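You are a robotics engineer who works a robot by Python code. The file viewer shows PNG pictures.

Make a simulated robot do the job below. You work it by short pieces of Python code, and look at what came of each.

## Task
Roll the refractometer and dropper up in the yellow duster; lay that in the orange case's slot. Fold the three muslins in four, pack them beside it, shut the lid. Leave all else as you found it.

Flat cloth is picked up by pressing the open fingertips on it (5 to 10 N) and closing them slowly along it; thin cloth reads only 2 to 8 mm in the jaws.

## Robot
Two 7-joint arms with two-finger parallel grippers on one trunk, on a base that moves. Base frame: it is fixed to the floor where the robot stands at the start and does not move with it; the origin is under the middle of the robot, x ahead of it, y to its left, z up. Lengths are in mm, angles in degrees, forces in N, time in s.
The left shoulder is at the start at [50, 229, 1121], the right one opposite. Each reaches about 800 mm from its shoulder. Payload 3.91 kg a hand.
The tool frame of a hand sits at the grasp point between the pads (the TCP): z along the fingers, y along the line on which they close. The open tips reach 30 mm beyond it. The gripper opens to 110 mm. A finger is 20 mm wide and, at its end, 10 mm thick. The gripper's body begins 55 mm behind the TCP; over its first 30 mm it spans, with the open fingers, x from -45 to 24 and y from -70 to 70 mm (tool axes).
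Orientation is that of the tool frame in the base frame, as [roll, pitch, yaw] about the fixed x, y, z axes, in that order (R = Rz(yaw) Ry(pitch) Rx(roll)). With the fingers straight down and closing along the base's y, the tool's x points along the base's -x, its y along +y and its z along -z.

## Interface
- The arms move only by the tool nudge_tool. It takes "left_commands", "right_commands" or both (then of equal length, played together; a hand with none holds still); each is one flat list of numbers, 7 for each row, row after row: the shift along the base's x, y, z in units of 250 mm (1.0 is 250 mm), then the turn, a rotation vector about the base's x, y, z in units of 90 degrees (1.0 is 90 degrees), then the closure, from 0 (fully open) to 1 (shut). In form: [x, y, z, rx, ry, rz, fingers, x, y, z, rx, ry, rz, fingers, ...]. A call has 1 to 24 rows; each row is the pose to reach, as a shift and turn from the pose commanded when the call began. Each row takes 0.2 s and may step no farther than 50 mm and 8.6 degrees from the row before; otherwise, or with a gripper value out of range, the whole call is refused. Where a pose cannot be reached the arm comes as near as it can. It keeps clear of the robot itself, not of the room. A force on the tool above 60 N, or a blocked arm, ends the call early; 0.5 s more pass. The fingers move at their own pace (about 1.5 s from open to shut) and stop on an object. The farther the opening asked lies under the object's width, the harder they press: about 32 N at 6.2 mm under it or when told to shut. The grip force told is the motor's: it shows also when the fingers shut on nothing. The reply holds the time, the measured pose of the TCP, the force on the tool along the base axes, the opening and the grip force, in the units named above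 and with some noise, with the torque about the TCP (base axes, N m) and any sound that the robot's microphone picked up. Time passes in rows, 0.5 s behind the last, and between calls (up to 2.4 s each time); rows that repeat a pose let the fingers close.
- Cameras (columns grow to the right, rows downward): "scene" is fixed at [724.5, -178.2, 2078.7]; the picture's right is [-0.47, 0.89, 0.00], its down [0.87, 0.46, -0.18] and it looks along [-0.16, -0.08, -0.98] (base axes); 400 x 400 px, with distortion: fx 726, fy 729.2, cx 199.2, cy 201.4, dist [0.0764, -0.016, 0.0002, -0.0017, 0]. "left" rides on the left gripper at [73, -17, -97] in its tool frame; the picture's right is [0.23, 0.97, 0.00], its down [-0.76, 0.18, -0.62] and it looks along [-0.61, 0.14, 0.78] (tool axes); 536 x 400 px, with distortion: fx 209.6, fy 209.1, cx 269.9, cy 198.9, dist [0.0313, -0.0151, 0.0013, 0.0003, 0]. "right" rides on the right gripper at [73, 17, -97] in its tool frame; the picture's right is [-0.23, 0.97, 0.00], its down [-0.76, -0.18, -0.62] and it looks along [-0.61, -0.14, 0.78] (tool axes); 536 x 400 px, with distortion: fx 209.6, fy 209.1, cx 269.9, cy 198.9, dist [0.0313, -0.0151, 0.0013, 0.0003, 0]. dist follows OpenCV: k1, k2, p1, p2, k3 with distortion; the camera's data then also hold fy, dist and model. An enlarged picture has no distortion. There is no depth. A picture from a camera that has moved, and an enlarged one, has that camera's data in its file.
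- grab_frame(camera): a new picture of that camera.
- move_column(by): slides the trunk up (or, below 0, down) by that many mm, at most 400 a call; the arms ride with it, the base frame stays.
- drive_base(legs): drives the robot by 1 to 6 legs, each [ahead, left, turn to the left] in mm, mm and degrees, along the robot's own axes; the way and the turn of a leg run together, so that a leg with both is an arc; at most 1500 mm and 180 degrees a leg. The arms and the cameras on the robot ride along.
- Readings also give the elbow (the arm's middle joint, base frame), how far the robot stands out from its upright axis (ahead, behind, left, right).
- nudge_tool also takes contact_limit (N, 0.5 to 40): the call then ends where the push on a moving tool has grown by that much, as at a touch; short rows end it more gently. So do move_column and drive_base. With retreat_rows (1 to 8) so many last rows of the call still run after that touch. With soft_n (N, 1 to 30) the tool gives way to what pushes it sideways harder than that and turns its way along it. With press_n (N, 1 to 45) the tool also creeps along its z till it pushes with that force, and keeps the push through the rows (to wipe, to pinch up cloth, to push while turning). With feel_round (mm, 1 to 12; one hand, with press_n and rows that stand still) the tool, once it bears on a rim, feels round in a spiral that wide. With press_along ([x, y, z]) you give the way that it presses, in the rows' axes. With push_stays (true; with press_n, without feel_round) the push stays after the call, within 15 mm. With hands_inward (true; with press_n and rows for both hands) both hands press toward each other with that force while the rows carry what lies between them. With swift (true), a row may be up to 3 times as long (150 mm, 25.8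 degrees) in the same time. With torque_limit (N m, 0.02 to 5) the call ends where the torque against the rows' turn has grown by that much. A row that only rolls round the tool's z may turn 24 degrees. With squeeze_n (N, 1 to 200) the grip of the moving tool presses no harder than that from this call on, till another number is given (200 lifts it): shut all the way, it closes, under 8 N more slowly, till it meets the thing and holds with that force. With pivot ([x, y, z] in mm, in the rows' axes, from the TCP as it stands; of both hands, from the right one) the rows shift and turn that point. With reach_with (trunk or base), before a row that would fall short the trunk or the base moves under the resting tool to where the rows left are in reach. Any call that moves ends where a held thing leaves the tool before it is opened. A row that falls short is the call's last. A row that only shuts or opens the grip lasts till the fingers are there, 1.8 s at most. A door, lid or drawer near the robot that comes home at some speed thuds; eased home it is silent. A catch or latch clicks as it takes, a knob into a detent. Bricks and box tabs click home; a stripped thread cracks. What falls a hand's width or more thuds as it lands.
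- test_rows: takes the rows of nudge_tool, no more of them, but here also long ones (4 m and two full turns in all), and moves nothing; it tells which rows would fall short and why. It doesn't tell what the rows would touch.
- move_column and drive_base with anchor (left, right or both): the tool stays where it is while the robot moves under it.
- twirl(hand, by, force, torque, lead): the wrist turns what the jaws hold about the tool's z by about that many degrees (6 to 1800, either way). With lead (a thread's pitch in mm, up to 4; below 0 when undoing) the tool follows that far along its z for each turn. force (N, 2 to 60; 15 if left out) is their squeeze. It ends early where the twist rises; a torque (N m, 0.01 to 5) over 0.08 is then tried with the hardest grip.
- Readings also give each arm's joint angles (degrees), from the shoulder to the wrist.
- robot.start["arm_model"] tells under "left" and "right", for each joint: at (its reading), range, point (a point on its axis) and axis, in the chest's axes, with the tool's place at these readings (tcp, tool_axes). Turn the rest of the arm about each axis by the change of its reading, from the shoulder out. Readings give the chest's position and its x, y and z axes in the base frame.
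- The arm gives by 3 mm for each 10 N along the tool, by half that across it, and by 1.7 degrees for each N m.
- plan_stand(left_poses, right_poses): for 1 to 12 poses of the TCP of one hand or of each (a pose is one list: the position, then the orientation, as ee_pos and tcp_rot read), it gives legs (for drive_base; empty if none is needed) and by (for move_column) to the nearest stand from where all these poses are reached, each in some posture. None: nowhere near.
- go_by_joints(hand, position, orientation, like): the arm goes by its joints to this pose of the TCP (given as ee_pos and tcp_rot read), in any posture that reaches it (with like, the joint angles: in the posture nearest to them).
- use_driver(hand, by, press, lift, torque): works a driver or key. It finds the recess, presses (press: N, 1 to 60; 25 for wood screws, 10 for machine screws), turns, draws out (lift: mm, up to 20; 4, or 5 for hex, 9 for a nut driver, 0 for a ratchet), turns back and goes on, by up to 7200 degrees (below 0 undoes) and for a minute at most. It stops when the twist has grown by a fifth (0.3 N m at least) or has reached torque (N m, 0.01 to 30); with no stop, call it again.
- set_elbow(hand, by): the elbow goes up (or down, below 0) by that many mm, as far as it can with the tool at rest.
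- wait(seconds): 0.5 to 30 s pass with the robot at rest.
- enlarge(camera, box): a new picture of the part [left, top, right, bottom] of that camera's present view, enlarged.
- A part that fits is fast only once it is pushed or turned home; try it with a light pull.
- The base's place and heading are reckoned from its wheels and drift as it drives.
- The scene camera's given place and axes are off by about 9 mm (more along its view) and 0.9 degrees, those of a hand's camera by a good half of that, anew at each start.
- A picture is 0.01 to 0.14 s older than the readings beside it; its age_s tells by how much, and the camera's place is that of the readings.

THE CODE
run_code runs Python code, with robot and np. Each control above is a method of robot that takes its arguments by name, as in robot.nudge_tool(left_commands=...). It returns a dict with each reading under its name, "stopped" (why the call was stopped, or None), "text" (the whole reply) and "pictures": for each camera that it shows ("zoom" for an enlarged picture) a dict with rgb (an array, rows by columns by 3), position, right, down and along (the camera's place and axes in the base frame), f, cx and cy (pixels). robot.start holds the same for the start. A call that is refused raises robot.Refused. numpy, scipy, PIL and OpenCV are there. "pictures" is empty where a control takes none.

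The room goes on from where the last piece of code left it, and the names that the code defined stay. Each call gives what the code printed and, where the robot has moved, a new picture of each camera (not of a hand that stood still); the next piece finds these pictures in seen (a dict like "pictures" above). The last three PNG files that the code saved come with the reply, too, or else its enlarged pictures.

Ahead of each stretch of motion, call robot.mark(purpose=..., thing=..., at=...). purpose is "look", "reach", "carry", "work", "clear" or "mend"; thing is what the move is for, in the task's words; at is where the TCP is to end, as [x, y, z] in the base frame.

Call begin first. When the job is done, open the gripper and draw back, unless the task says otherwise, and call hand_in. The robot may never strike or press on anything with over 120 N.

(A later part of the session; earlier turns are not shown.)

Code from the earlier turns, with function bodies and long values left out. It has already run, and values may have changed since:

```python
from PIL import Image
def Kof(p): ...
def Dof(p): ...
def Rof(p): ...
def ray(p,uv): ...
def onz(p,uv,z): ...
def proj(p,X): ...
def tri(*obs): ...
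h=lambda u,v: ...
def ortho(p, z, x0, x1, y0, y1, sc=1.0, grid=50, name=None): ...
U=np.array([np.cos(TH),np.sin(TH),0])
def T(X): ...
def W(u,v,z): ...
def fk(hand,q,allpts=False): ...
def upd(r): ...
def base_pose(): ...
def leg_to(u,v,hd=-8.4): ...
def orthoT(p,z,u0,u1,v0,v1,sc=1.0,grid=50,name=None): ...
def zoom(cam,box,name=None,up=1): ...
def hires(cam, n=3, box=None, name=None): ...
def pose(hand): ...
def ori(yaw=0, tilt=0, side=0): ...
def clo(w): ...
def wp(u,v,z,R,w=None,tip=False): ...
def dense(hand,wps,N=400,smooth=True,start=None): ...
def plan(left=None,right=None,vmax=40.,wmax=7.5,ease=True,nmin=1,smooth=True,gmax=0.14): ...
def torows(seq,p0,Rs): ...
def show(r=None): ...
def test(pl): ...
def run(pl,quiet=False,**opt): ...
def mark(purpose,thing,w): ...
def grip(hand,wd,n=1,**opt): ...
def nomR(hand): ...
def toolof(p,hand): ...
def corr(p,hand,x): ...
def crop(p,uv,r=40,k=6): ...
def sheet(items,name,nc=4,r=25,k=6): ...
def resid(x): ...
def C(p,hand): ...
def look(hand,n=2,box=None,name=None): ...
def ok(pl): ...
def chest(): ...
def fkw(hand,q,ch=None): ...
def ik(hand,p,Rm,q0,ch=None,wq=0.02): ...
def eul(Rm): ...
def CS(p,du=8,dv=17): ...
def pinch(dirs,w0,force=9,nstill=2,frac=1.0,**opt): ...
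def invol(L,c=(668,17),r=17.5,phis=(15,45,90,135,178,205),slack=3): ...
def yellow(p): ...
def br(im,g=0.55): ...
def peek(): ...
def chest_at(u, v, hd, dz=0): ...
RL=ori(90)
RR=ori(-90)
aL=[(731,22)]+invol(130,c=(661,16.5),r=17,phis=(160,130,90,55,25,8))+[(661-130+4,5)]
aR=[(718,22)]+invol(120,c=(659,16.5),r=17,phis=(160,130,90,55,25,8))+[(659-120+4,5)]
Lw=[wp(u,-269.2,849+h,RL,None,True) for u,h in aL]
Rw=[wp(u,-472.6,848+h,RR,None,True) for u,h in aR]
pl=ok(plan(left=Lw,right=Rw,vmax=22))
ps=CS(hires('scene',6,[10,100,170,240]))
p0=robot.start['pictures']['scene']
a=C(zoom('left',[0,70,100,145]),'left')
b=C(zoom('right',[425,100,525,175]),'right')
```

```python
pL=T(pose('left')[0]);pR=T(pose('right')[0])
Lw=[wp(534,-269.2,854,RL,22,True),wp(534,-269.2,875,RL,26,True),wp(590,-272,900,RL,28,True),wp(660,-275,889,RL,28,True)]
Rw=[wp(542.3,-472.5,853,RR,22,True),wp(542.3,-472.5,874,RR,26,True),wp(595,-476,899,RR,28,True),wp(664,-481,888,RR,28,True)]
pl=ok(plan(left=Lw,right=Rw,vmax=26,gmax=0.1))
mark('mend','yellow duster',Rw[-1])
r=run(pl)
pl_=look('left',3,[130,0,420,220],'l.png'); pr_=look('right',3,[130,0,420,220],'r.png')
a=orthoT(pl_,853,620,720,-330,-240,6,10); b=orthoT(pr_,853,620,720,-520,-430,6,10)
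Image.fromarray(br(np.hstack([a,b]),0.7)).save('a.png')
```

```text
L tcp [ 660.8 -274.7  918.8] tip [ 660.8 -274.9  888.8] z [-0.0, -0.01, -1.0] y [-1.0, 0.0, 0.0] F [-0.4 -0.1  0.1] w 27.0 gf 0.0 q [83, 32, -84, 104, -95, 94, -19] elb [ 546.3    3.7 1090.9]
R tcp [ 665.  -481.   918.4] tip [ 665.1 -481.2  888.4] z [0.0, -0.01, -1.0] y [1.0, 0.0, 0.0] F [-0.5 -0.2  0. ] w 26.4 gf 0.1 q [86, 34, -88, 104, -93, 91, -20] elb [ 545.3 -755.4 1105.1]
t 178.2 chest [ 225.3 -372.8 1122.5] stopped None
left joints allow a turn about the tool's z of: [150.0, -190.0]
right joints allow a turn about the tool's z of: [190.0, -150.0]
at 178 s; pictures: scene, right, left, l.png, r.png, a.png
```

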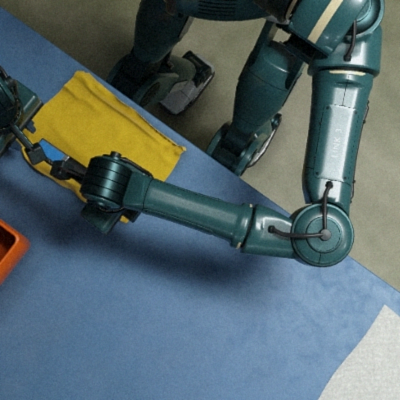

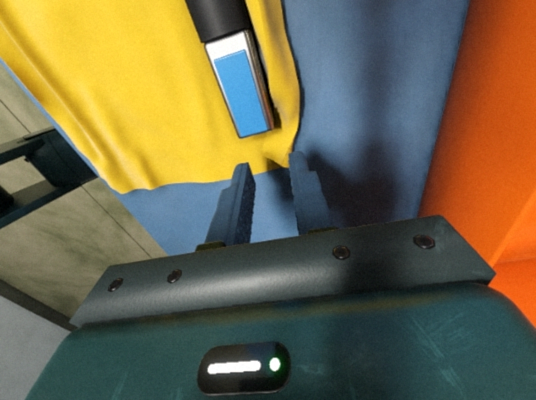

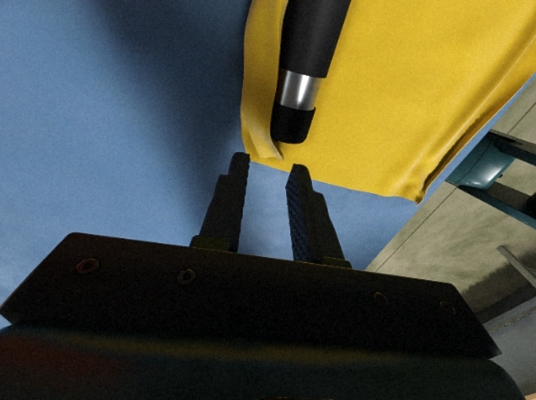

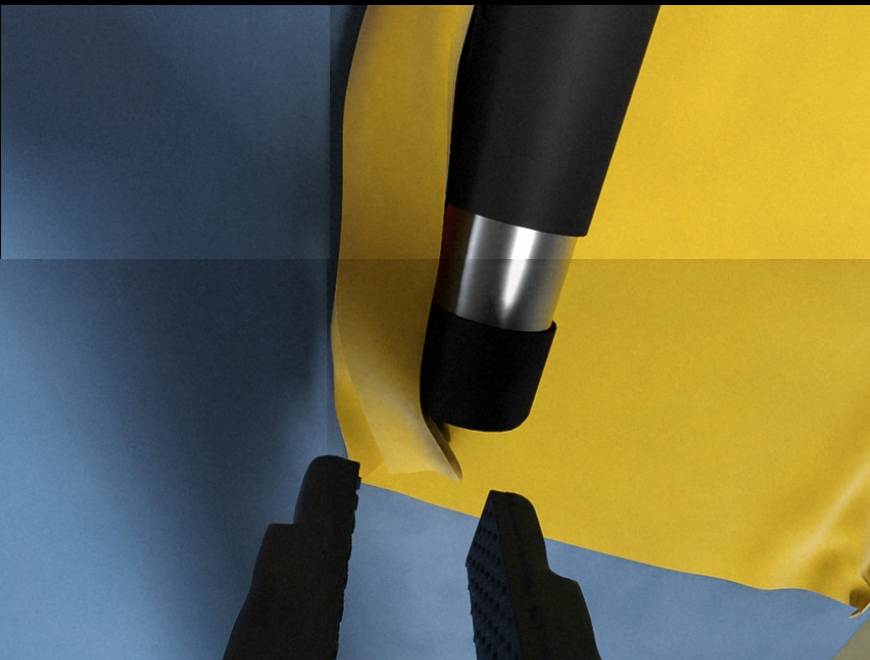

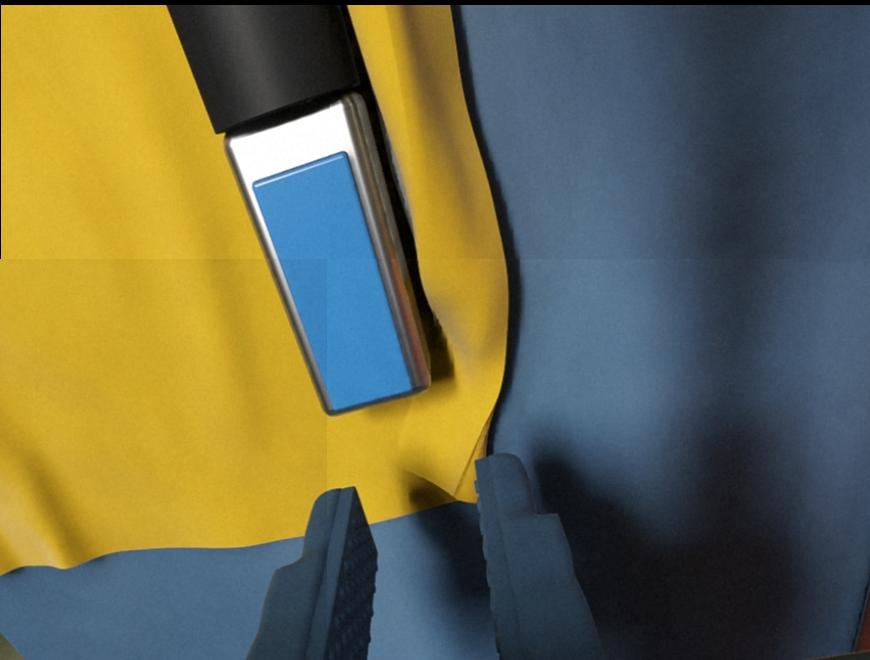

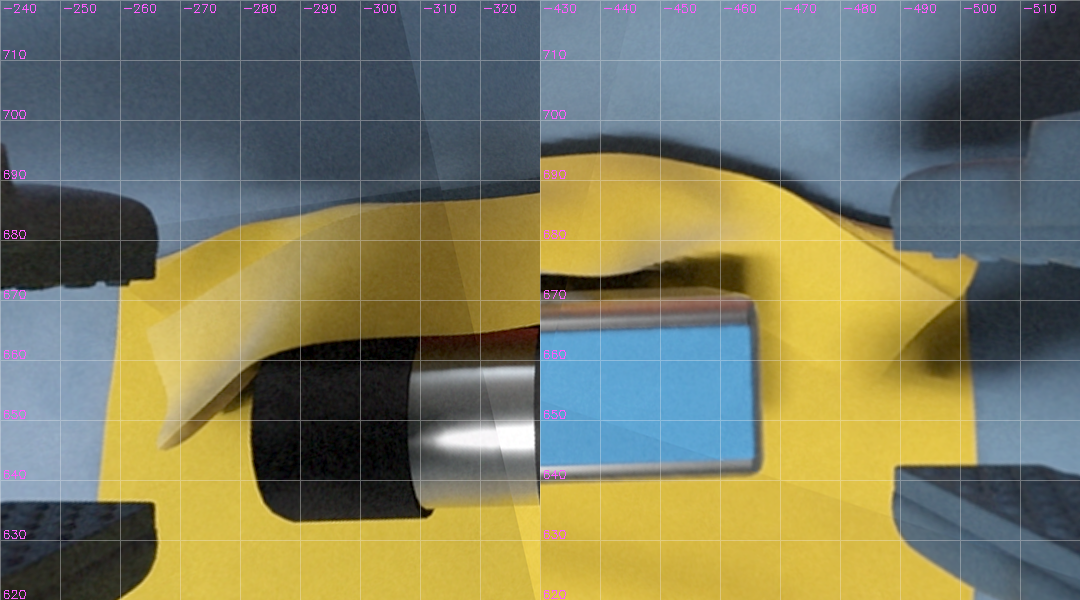

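```python
Lw=[wp(656,-276.5,870,RL,None,True),wp(656,-276.5,851.8,RL,None,True)]
Rw=[wp(668.5,-476,869,RR,None,True),wp(668.5,-476,850.3,RR,None,True)]
pl=ok(plan(left=Lw,right=Rw,vmax=14))
for k,du in(('left',10),('right',11)):
    e=pl[k][-1]
    pl[k]+=[(e[0]+U*du*f,e[1],clo(w)) for f,w in((0.33,19),(0.66,11),(1,0),(1,0),(1,0))]
mark('mend','yellow duster',pl['right'][-1])
r=run(pl)
peek();
```

```text
L tcp [ 665.6 -276.8  881.9] tip [ 665.7 -276.8  851.9] z [0.01, -0.0, -1.0] y [-1.0, 0.0, -0.01] F [-0.4  0.4  0.5] w 2.4 gf 3.5 q [80, 31, -86, 102, -99, 90, -20] elb [ 545.9   -0.4 1073.9]
R tcp [ 679.  -475.8  881.2] tip [ 678.8 -475.8  851.2] z [-0.01, 0.0, -1.0] y [1.0, -0.0, -0.01] F [-0.6  0.   2. ] w 2.7 gf 5.5 q [82, 32, -90, 99, -96, 88, -22] elb [ 548.7 -745.7 1087.2]
t 180.1 chest [ 225.1 -372.7 1122.5] stopped None
left_mean force: [-0.41, 0.38, 0.59]
right_mean force: [-0.53, 0.32, 2.23]
left joints allow a turn about the tool's z of: [150.0, -190.0]
right joints allow a turn about the tool's z of: [190.0, -150.0]
at 180 s; pictures: scene, right, left, a.png
```

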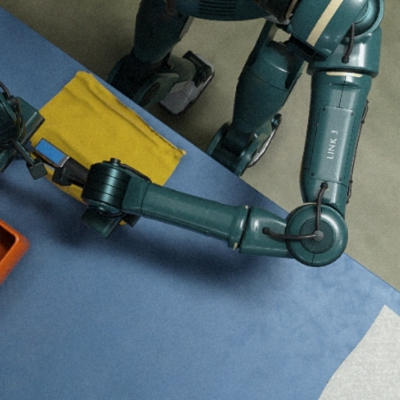

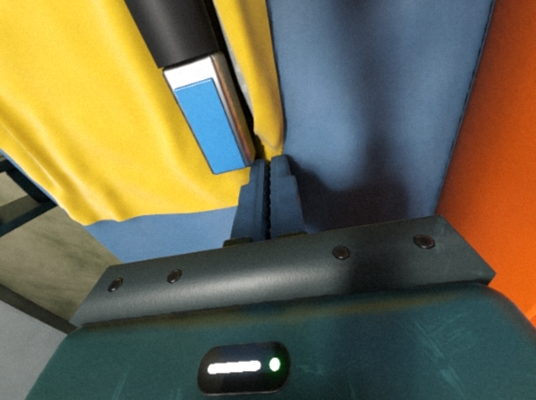

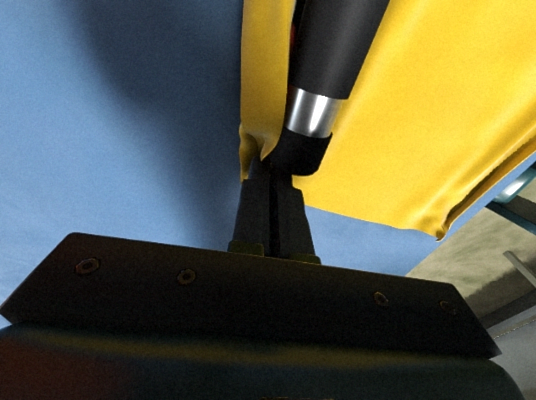

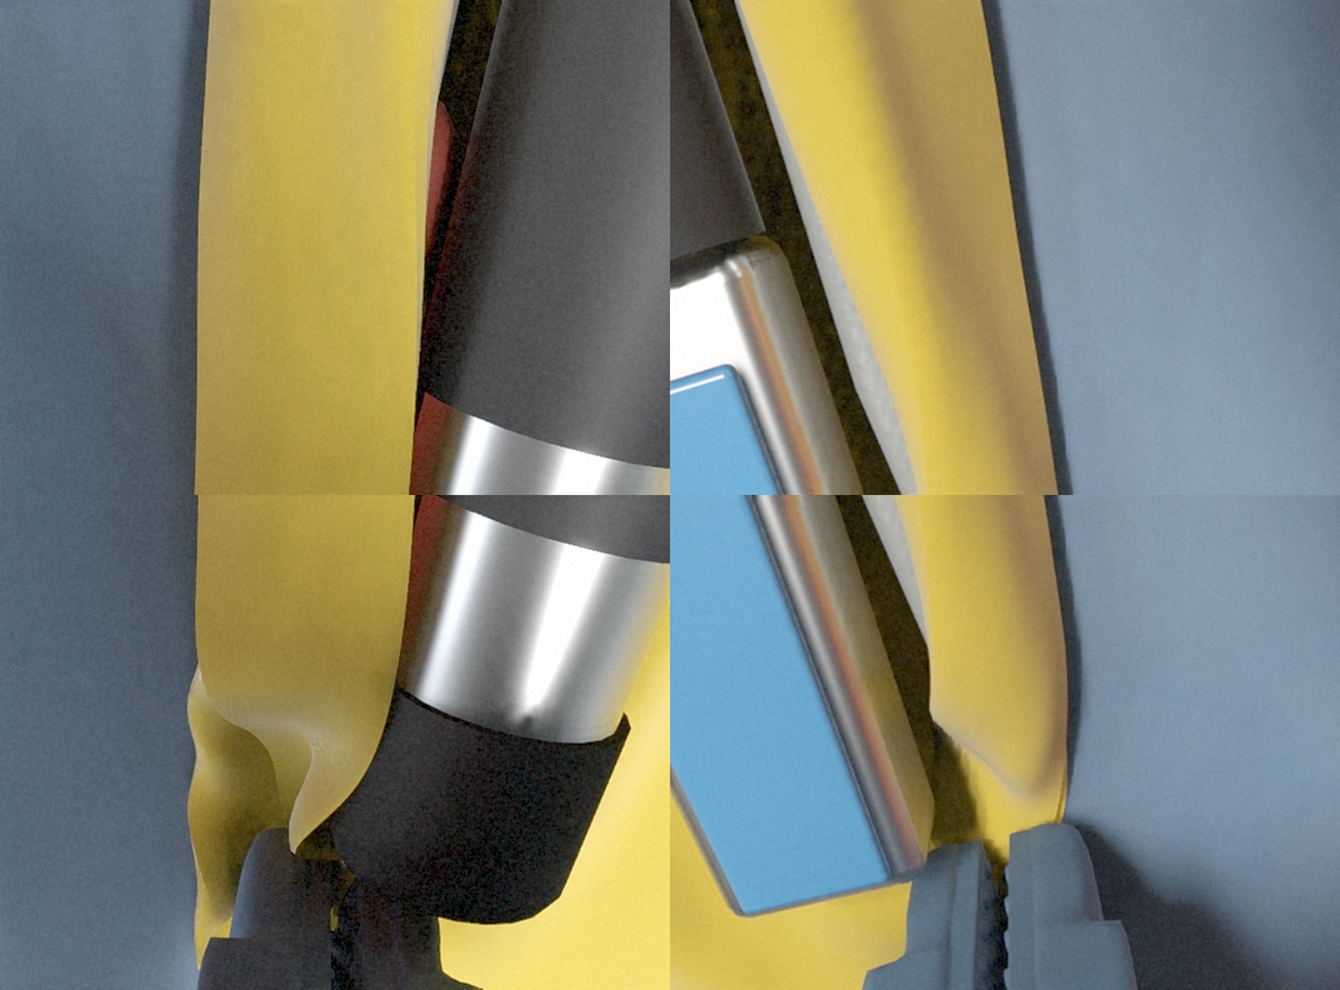

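```python
a=zoom('left',[230,130,310,190]); b=zoom('right',[230,130,310,190])
Image.fromarray(br(np.hstack([a['rgb'],b['rgb']]),0.45)).resize((1500,560),Image.LANCZOS).save('a.png')
ps=CS(hires('scene',6,[10,100,170,240],'s.png'))
```

```text
at 180 s; pictures: a.png, s.png
```

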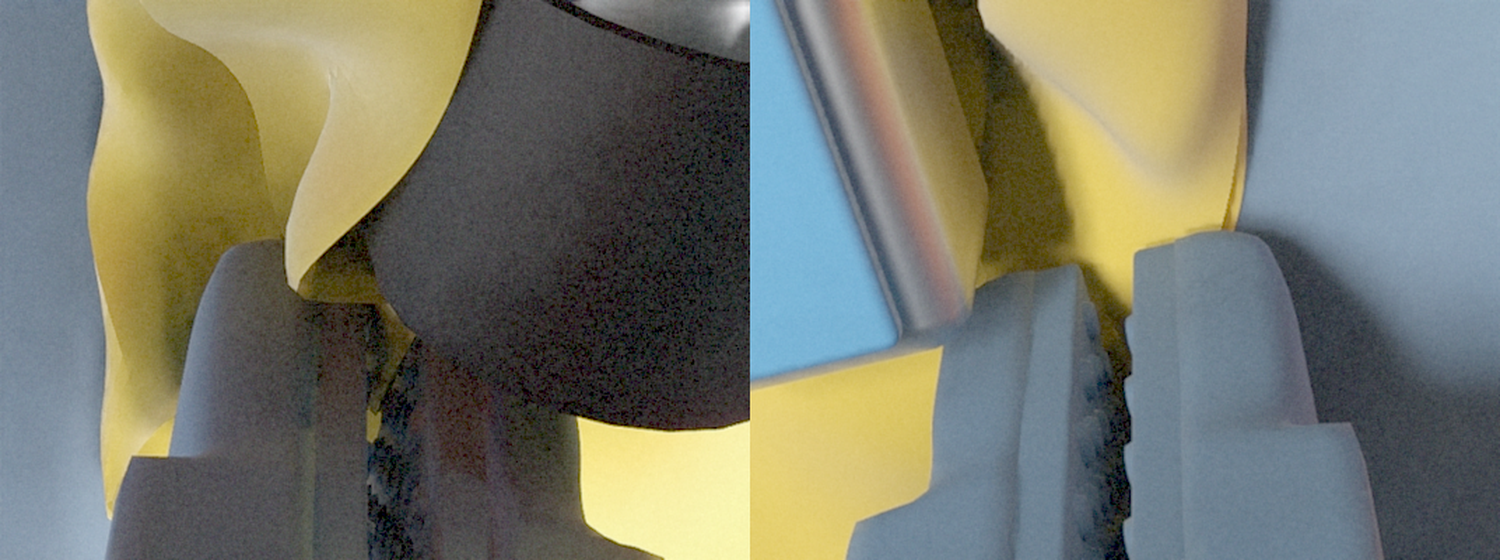

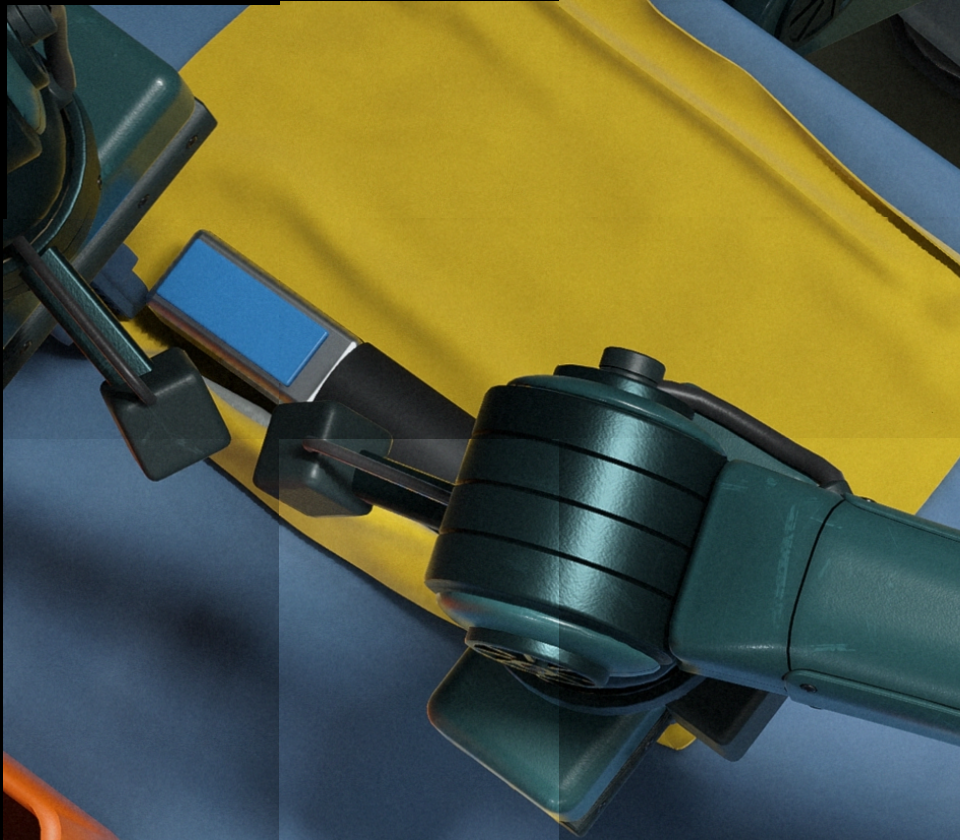

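```python
Lw=[wp(668,-276,876,RL,0,True)]
Rw=[wp(679,-477,875,RR,0,True)]
mark('mend','yellow duster',Rw[-1])
r=run(ok(plan(left=Lw,right=Rw,vmax=8)))
peek();
```

```text
L tcp [ 667.8 -275.6  906.3] tip [ 667.8 -275.4  876.3] z [0.0, 0.01, -1.0] y [-1.0, 0.0, 0.0] F [-0.2 -0.   0.1] w 1.8 gf 32.2 q [82, 31, -85, 102, -97, 93, -20] elb [ 548.2   -2.  1084.9]
R tcp [ 679.2 -476.7  904.2] tip [ 679.5 -476.7  874.2] z [0.01, -0.0, -1.0] y [1.0, -0.0, 0.01] F [-0.3  0.5 -0.2] w 2.4 gf 4.9 q [85, 32, -88, 100, -95, 90, -21] elb [ 548.  -748.  1097.2]
t 181.4 chest [ 225.2 -372.8 1122.5] stopped None
left joints allow a turn about the tool's z of: [150.0, -190.0]
right joints allow a turn about the tool's z of: [190.0, -150.0]
at 181 s; pictures: scene, right, left, a.png
```

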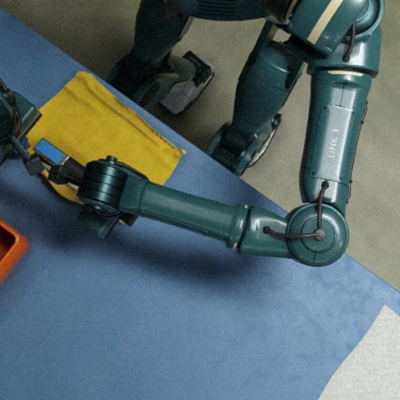

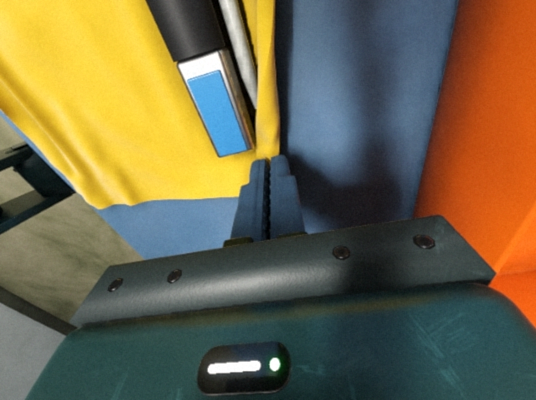

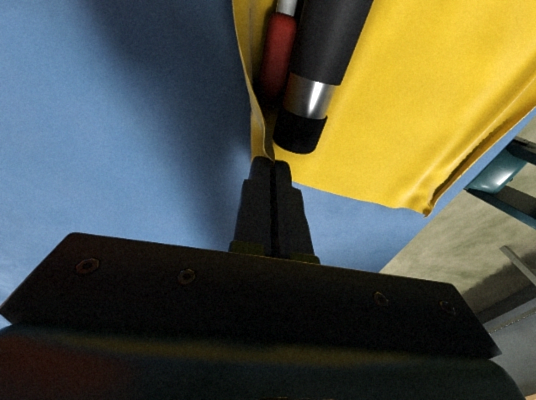

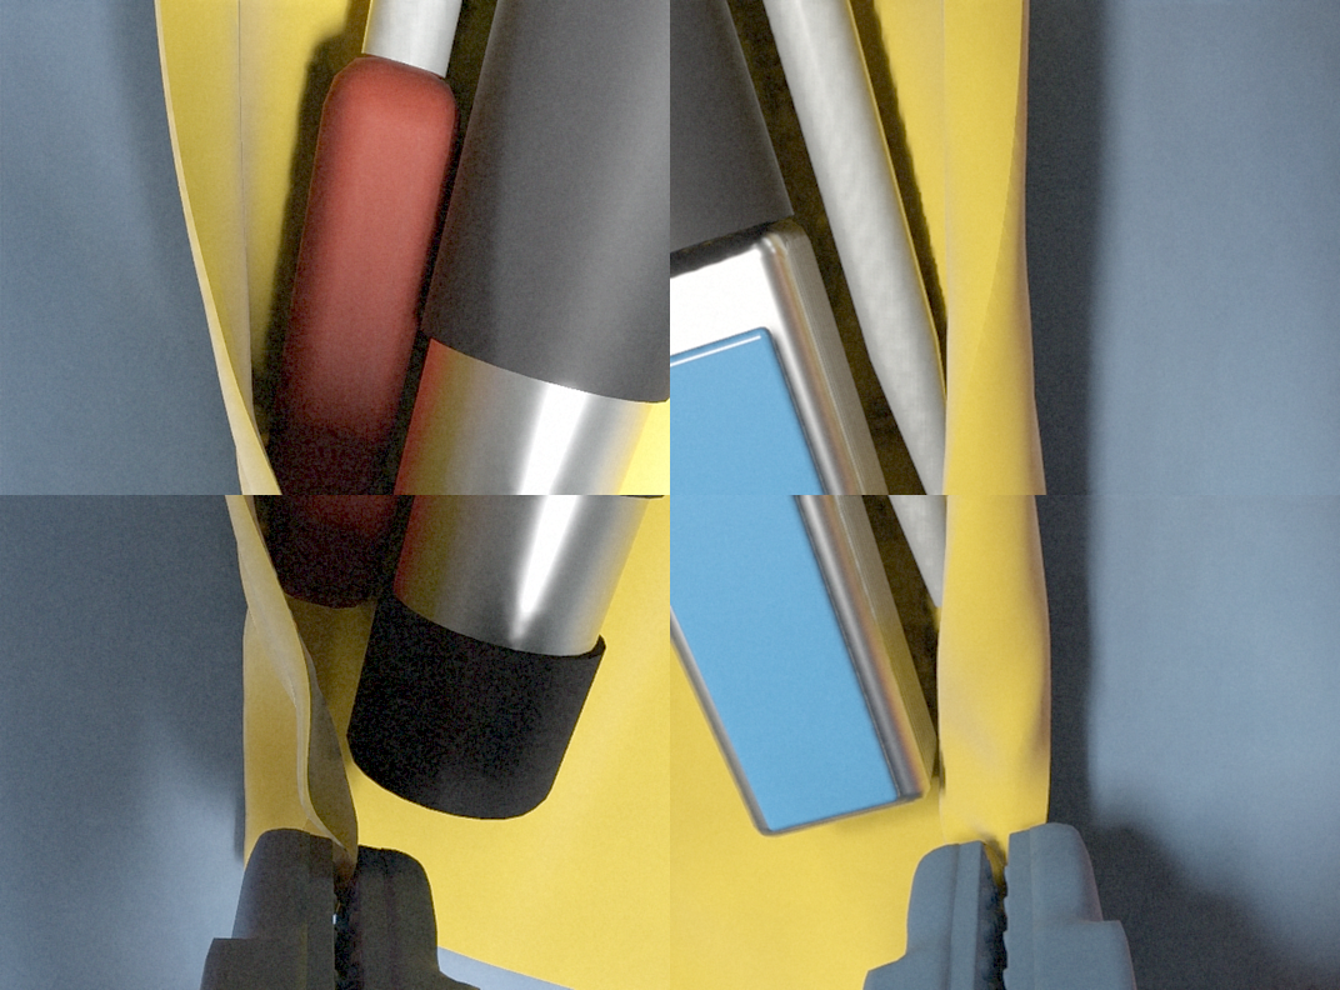

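```python
Lw=[wp(676,-272,906,RL,0,True)]
Rw=[wp(683,-479,904,RR,0,True)]
mark('work','yellow duster',Rw[-1])
r=run(ok(plan(left=Lw,right=Rw,vmax=10)))
peek();
ps=CS(hires('scene',6,[10,100,170,240],'s.png'))
```

```text
L tcp [ 676.2 -271.9  935.8] tip [ 676.1 -272.1  905.8] z [-0.0, -0.01, -1.0] y [-1.0, -0.01, 0.0] F [-0.3 -0.1 -0.1] w 1.8 gf 32.2 q [84, 31, -82, 100, -94, 95, -21] elb [ 548.8    0.4 1099.1]
R tcp [ 682.6 -479.3  933.7] tip [ 682.6 -479.5  903.7] z [0.0, -0.01, -1.0] y [1.0, 0.01, 0.0] F [-0.5  0.1 -0.4] w 2.4 gf 5.4 q [87, 32, -86, 100, -92, 93, -23] elb [ 550.2 -747.7 1111.1]
t 182.7 chest [ 225.3 -372.7 1122.5] stopped None
left joints allow a turn about the tool's z of: [150.0, -190.0]
right joints allow a turn about the tool's z of: [190.0, -140.0]
at 183 s; pictures: scene, right, left, a.png, s.png
```

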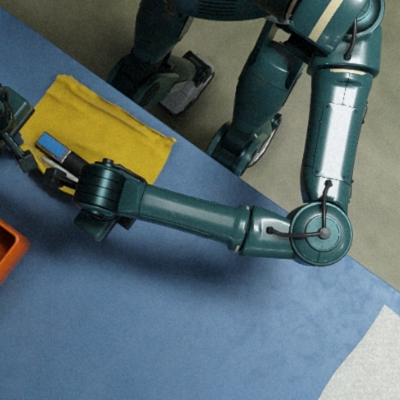

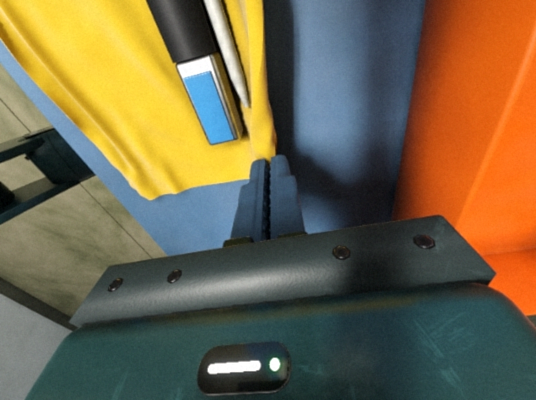

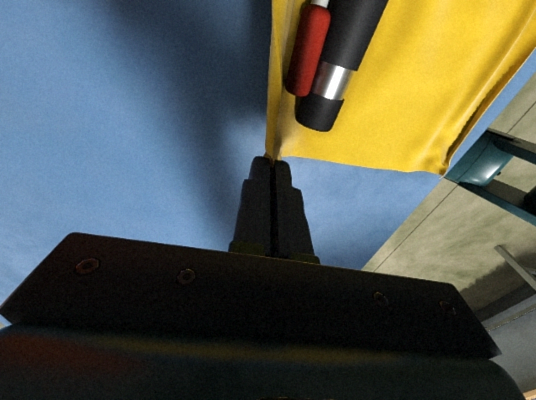

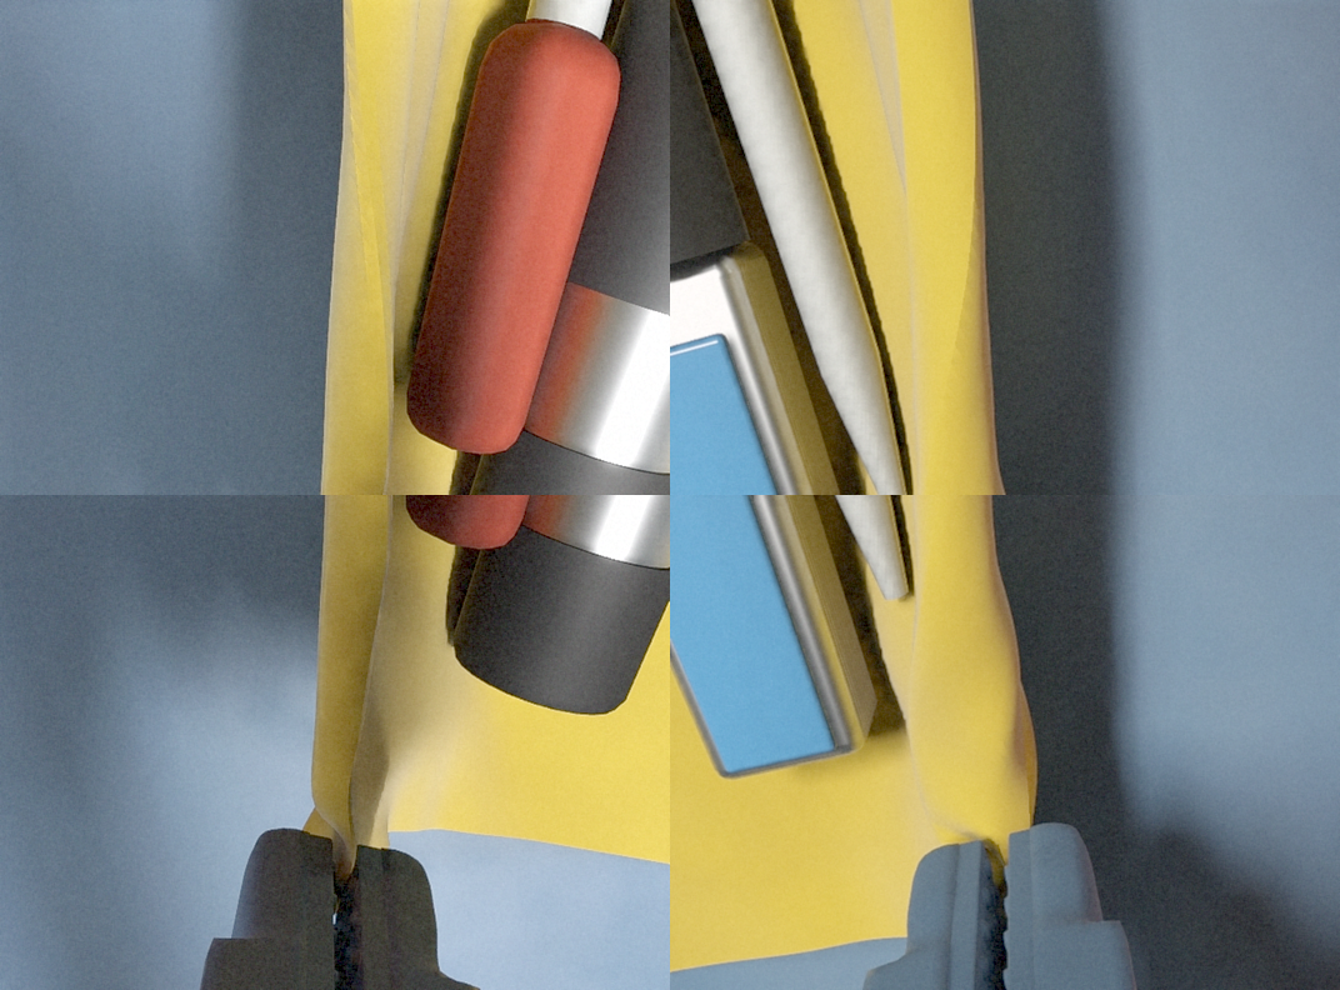

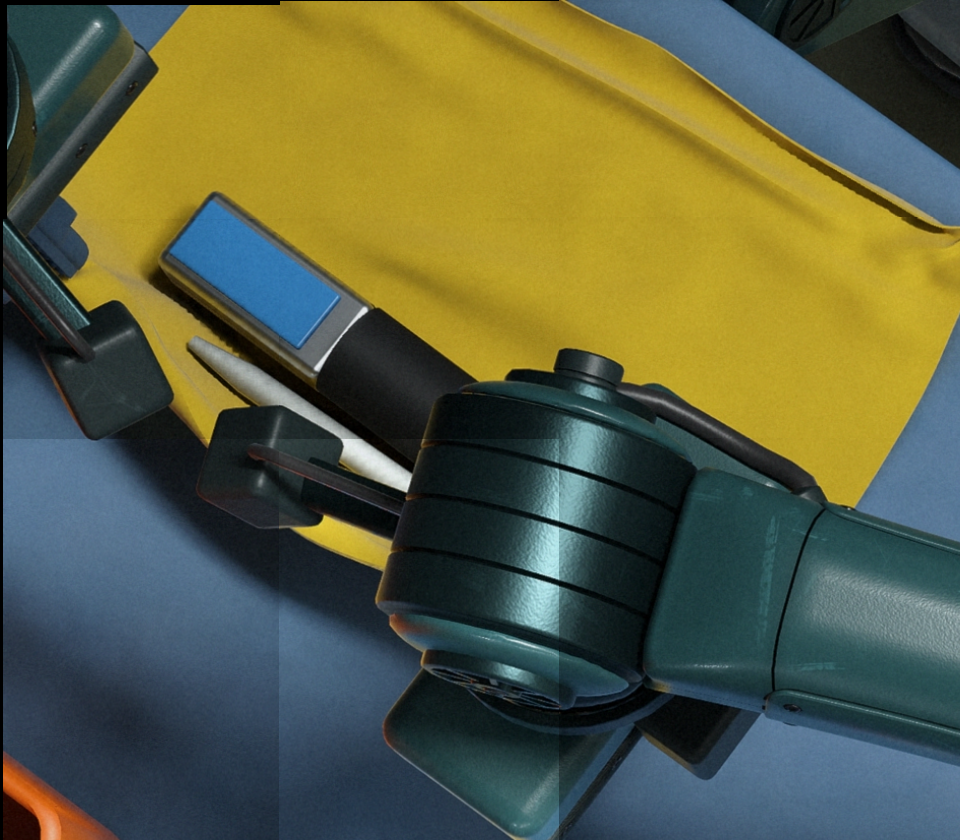

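```python
ps=CS(hires('scene',4,[0,60,200,260])); orthoT(ps,855,500,760,-520,-220,3,20,'b.png')
pl_=look('left',2,[0,0,536,300],'l.png'); pr_=look('right',2,[0,0,536,300])
a=orthoT(pl_,851,500,760,-370,-220,3,20); b=orthoT(pr_,851,500,760,-530,-380,3,20)
Image.fromarray(br(np.hstack([a,b]),0.7)).save('a.png')
```

```text
at 183 s; pictures: b.png, l.png, a.png
```

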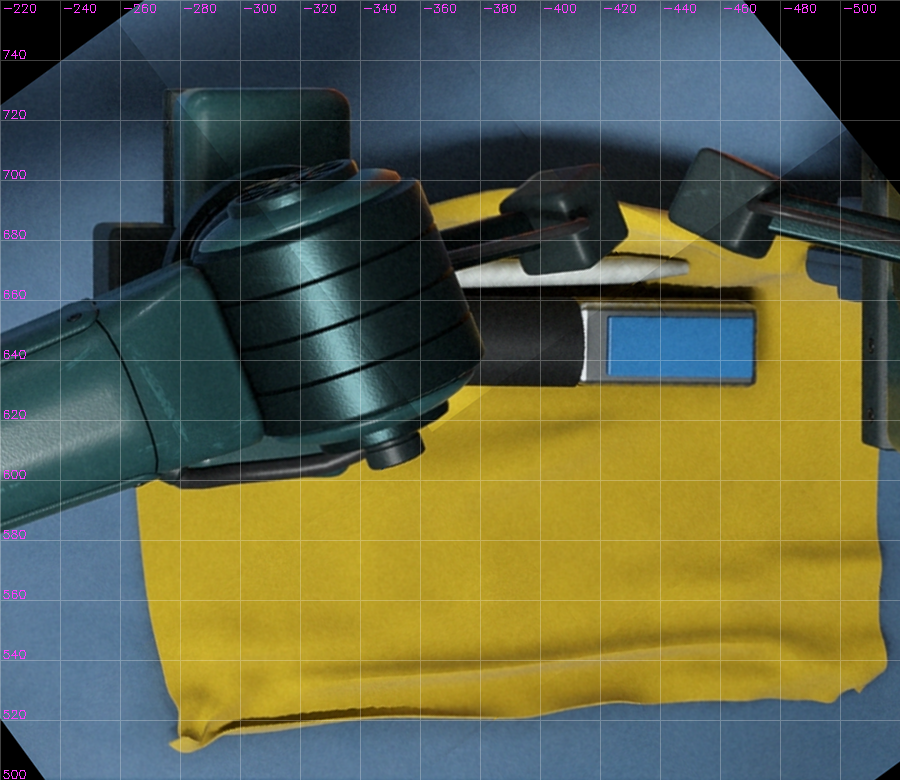

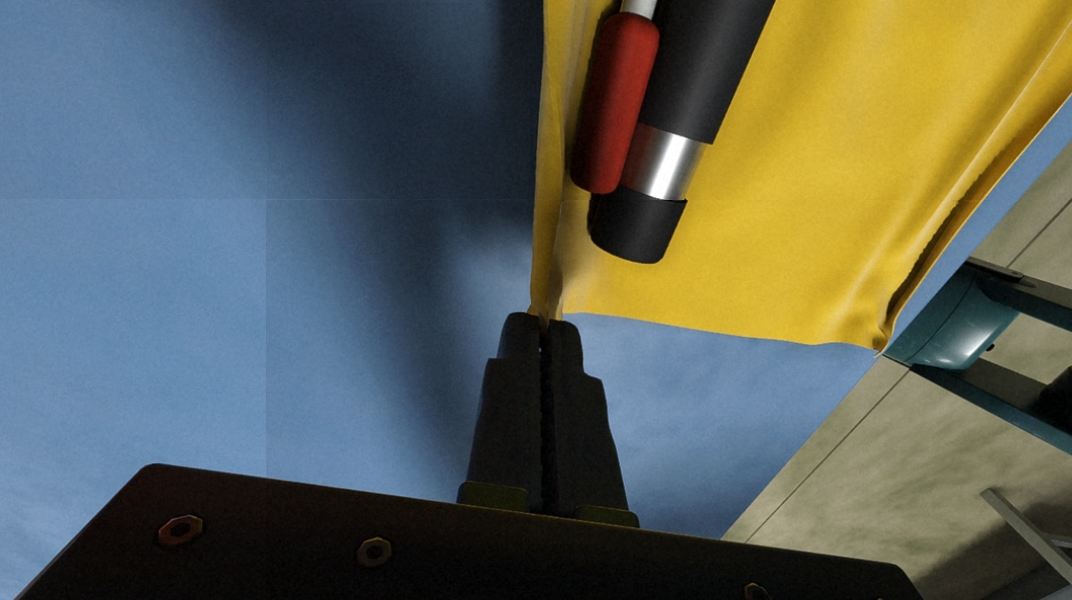

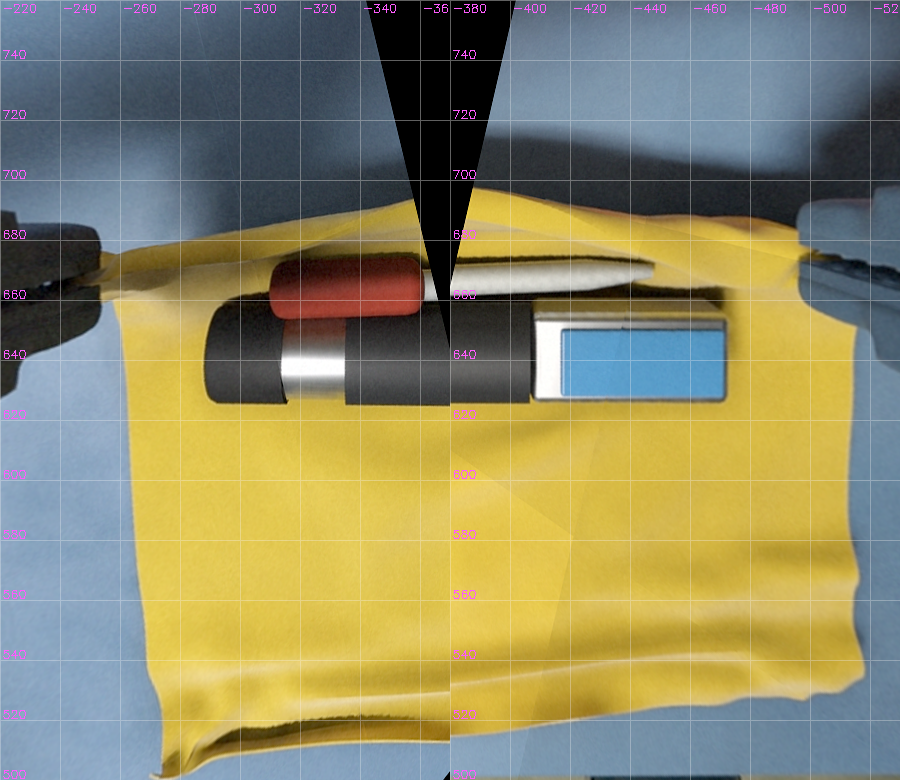

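```python
Lw=[wp(680,-269,926,RL,0,True)]
Rw=[wp(683,-481,924,RR,0,True)]
mark('work','yellow duster',Rw[-1])
r=run(ok(plan(left=Lw,right=Rw,vmax=5)))
ps=CS(hires('scene',4,[0,60,200,260])); orthoT(ps,855,500,760,-520,-220,3,20,'b.png')
pl_=look('left',2,[0,0,536,300]); pr_=look('right',2,[0,0,536,300])
a=orthoT(pl_,851,500,760,-370,-220,3,20); b=orthoT(pr_,851,500,760,-530,-380,3,20)
Image.fromarray(br(np.hstack([a,b]),0.7)).save('c.png'); peek();
```

```text
L tcp [ 680.5 -268.8  955.9] tip [ 680.4 -268.9  925.9] z [-0.0, -0.01, -1.0] y [-1.0, 0.0, 0.0] F [-0.4 -0.2 -0.3] w 1.8 gf 32.0 q [86, 31, -81, 99, -92, 97, -22] elb [ 549.8    0.3 1107.9]
R tcp [ 683.  -480.6  954.3] tip [ 682.9 -480.5  924.3] z [-0.01, 0.0, -1.0] y [1.0, -0.0, -0.01] F [-0.4  0.1 -0.2] w 2.4 gf 5.3 q [89, 32, -85, 99, -90, 95, -23] elb [ 549.2 -748.7 1120. ]
t 184.4 chest [ 225.3 -372.8 1122.5] stopped None
left joints allow a turn about the tool's z of: [150.0, -190.0]
right joints allow a turn about the tool's z of: [190.0, -150.0]
at 184 s; pictures: scene, right, left, b.png, c.png, a.png
```

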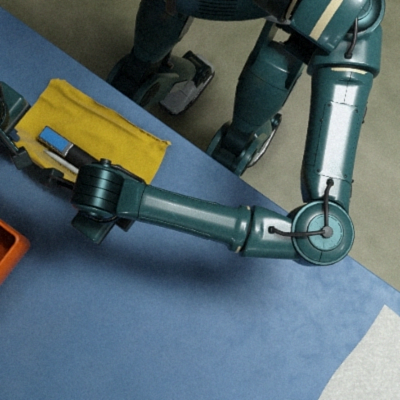

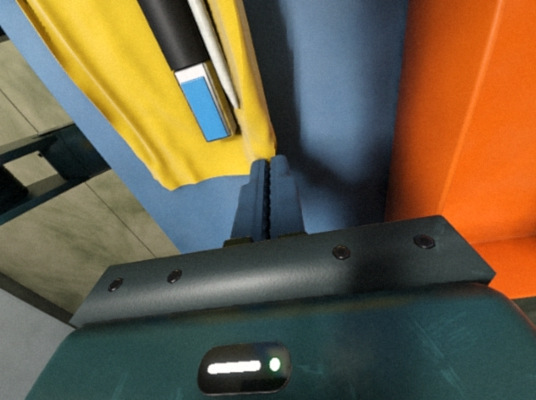

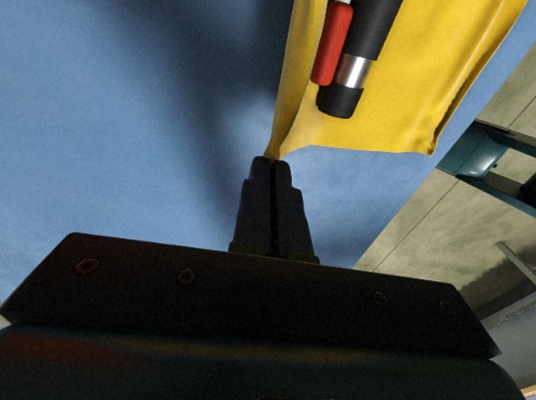

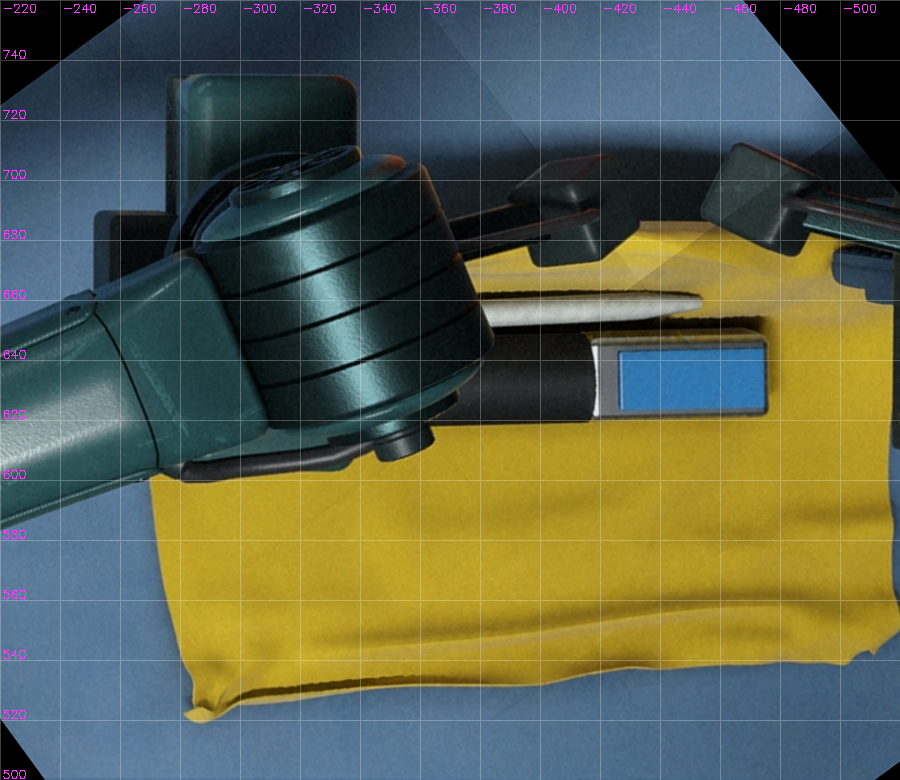

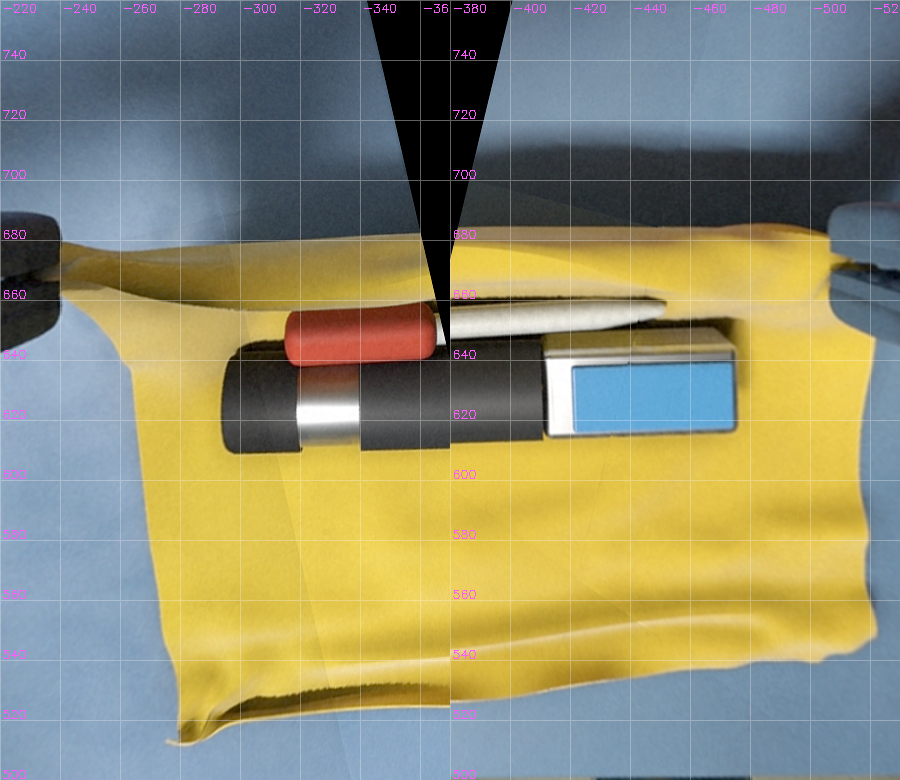

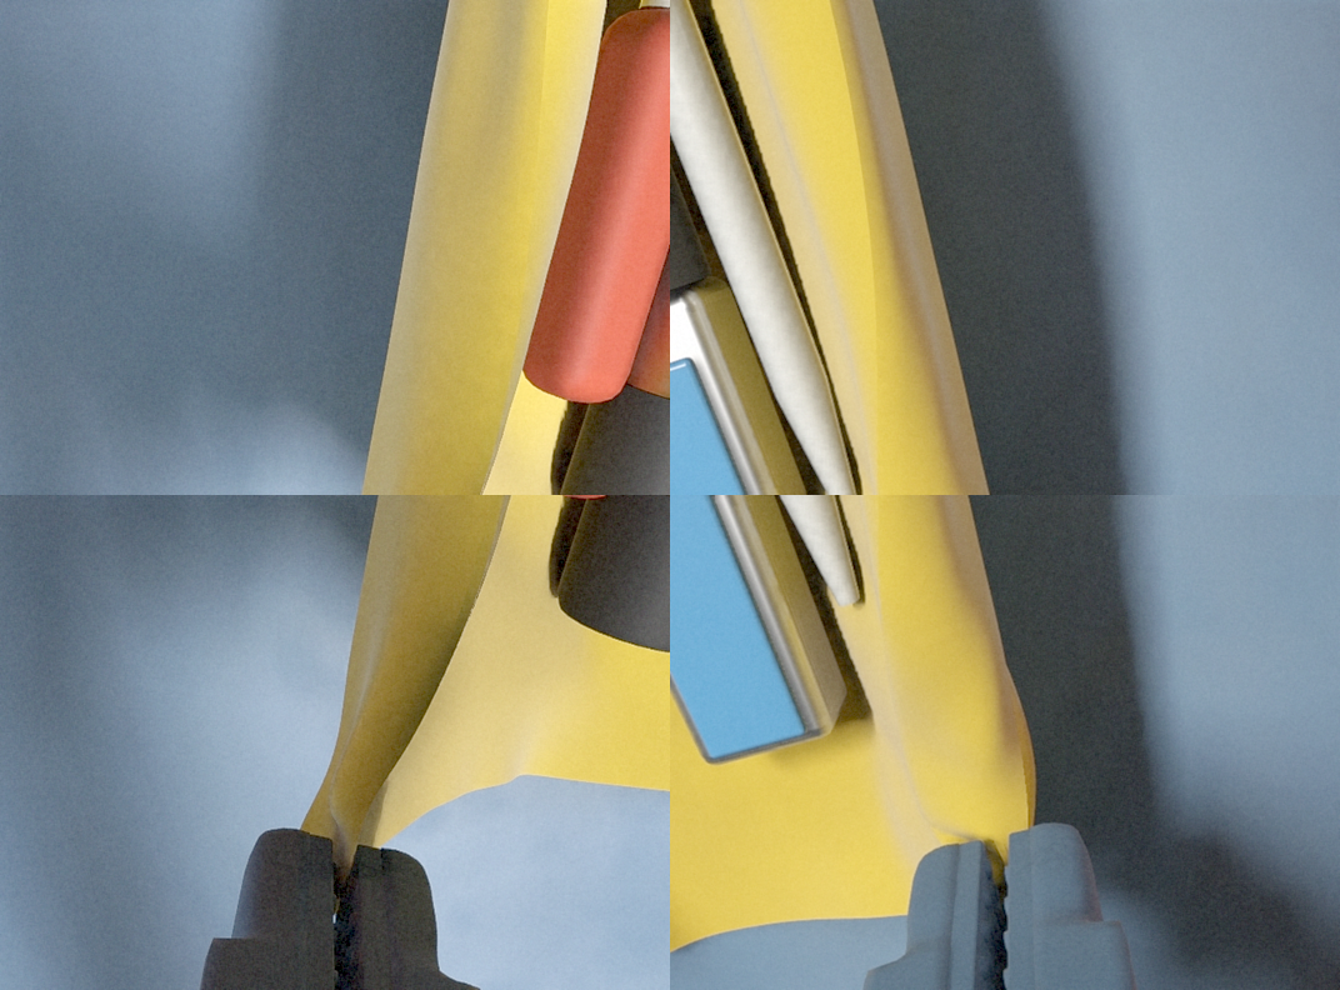

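```python
path=[(662,76),(640,69),(622,55),(613,38),(612,24)]
Lw=[wp(u,-269-4*min(1,i/2),849+h,RL,None,True) for i,(u,h) in enumerate(path)]
Rw=[wp(u+1,-481-4*min(1,i/2),848+h-1,RR,None,True) for i,(u,h) in enumerate(path)]
mark('work','yellow duster',Rw[-1])
r=run(ok(plan(left=Lw,right=Rw,vmax=11)))
ps=CS(hires('scene',4,[0,60,200,260])); orthoT(ps,860,500,760,-520,-220,3,20,'b.png')
pl_=look('left',2,[0,0,536,300],'l.png'); pr_=look('right',2,[0,0,536,300],'r.png')
```

```text
L tcp [ 611.9 -273.4  902.6] tip [ 611.9 -273.2  872.6] z [0.0, 0.01, -1.0] y [-1.0, 0.0, -0.0] F [-0.1 -0.1  0.4] w 1.8 gf 32.6 q [81, 34, -86, 114, -97, 93, -11] elb [ 538.5   15.7 1082. ]
R tcp [ 612.9 -485.4  901.1] tip [ 612.9 -485.4  871.1] z [-0.0, -0.0, -1.0] y [1.0, 0.0, -0.0] F [-0.4  0.5  0.2] w 2.4 gf 5.5 q [84, 38, -89, 116, -95, 89, -12] elb [ 532.1 -775.7 1095.9]
t 187.1 chest [ 225.4 -372.8 1121.3] stopped None
left joints allow a turn about the tool's z of: [160.0, -180.0]
right joints allow a turn about the tool's z of: [180.0, -160.0]
at 187 s; pictures: scene, right, left, b.png, l.png, r.png
```

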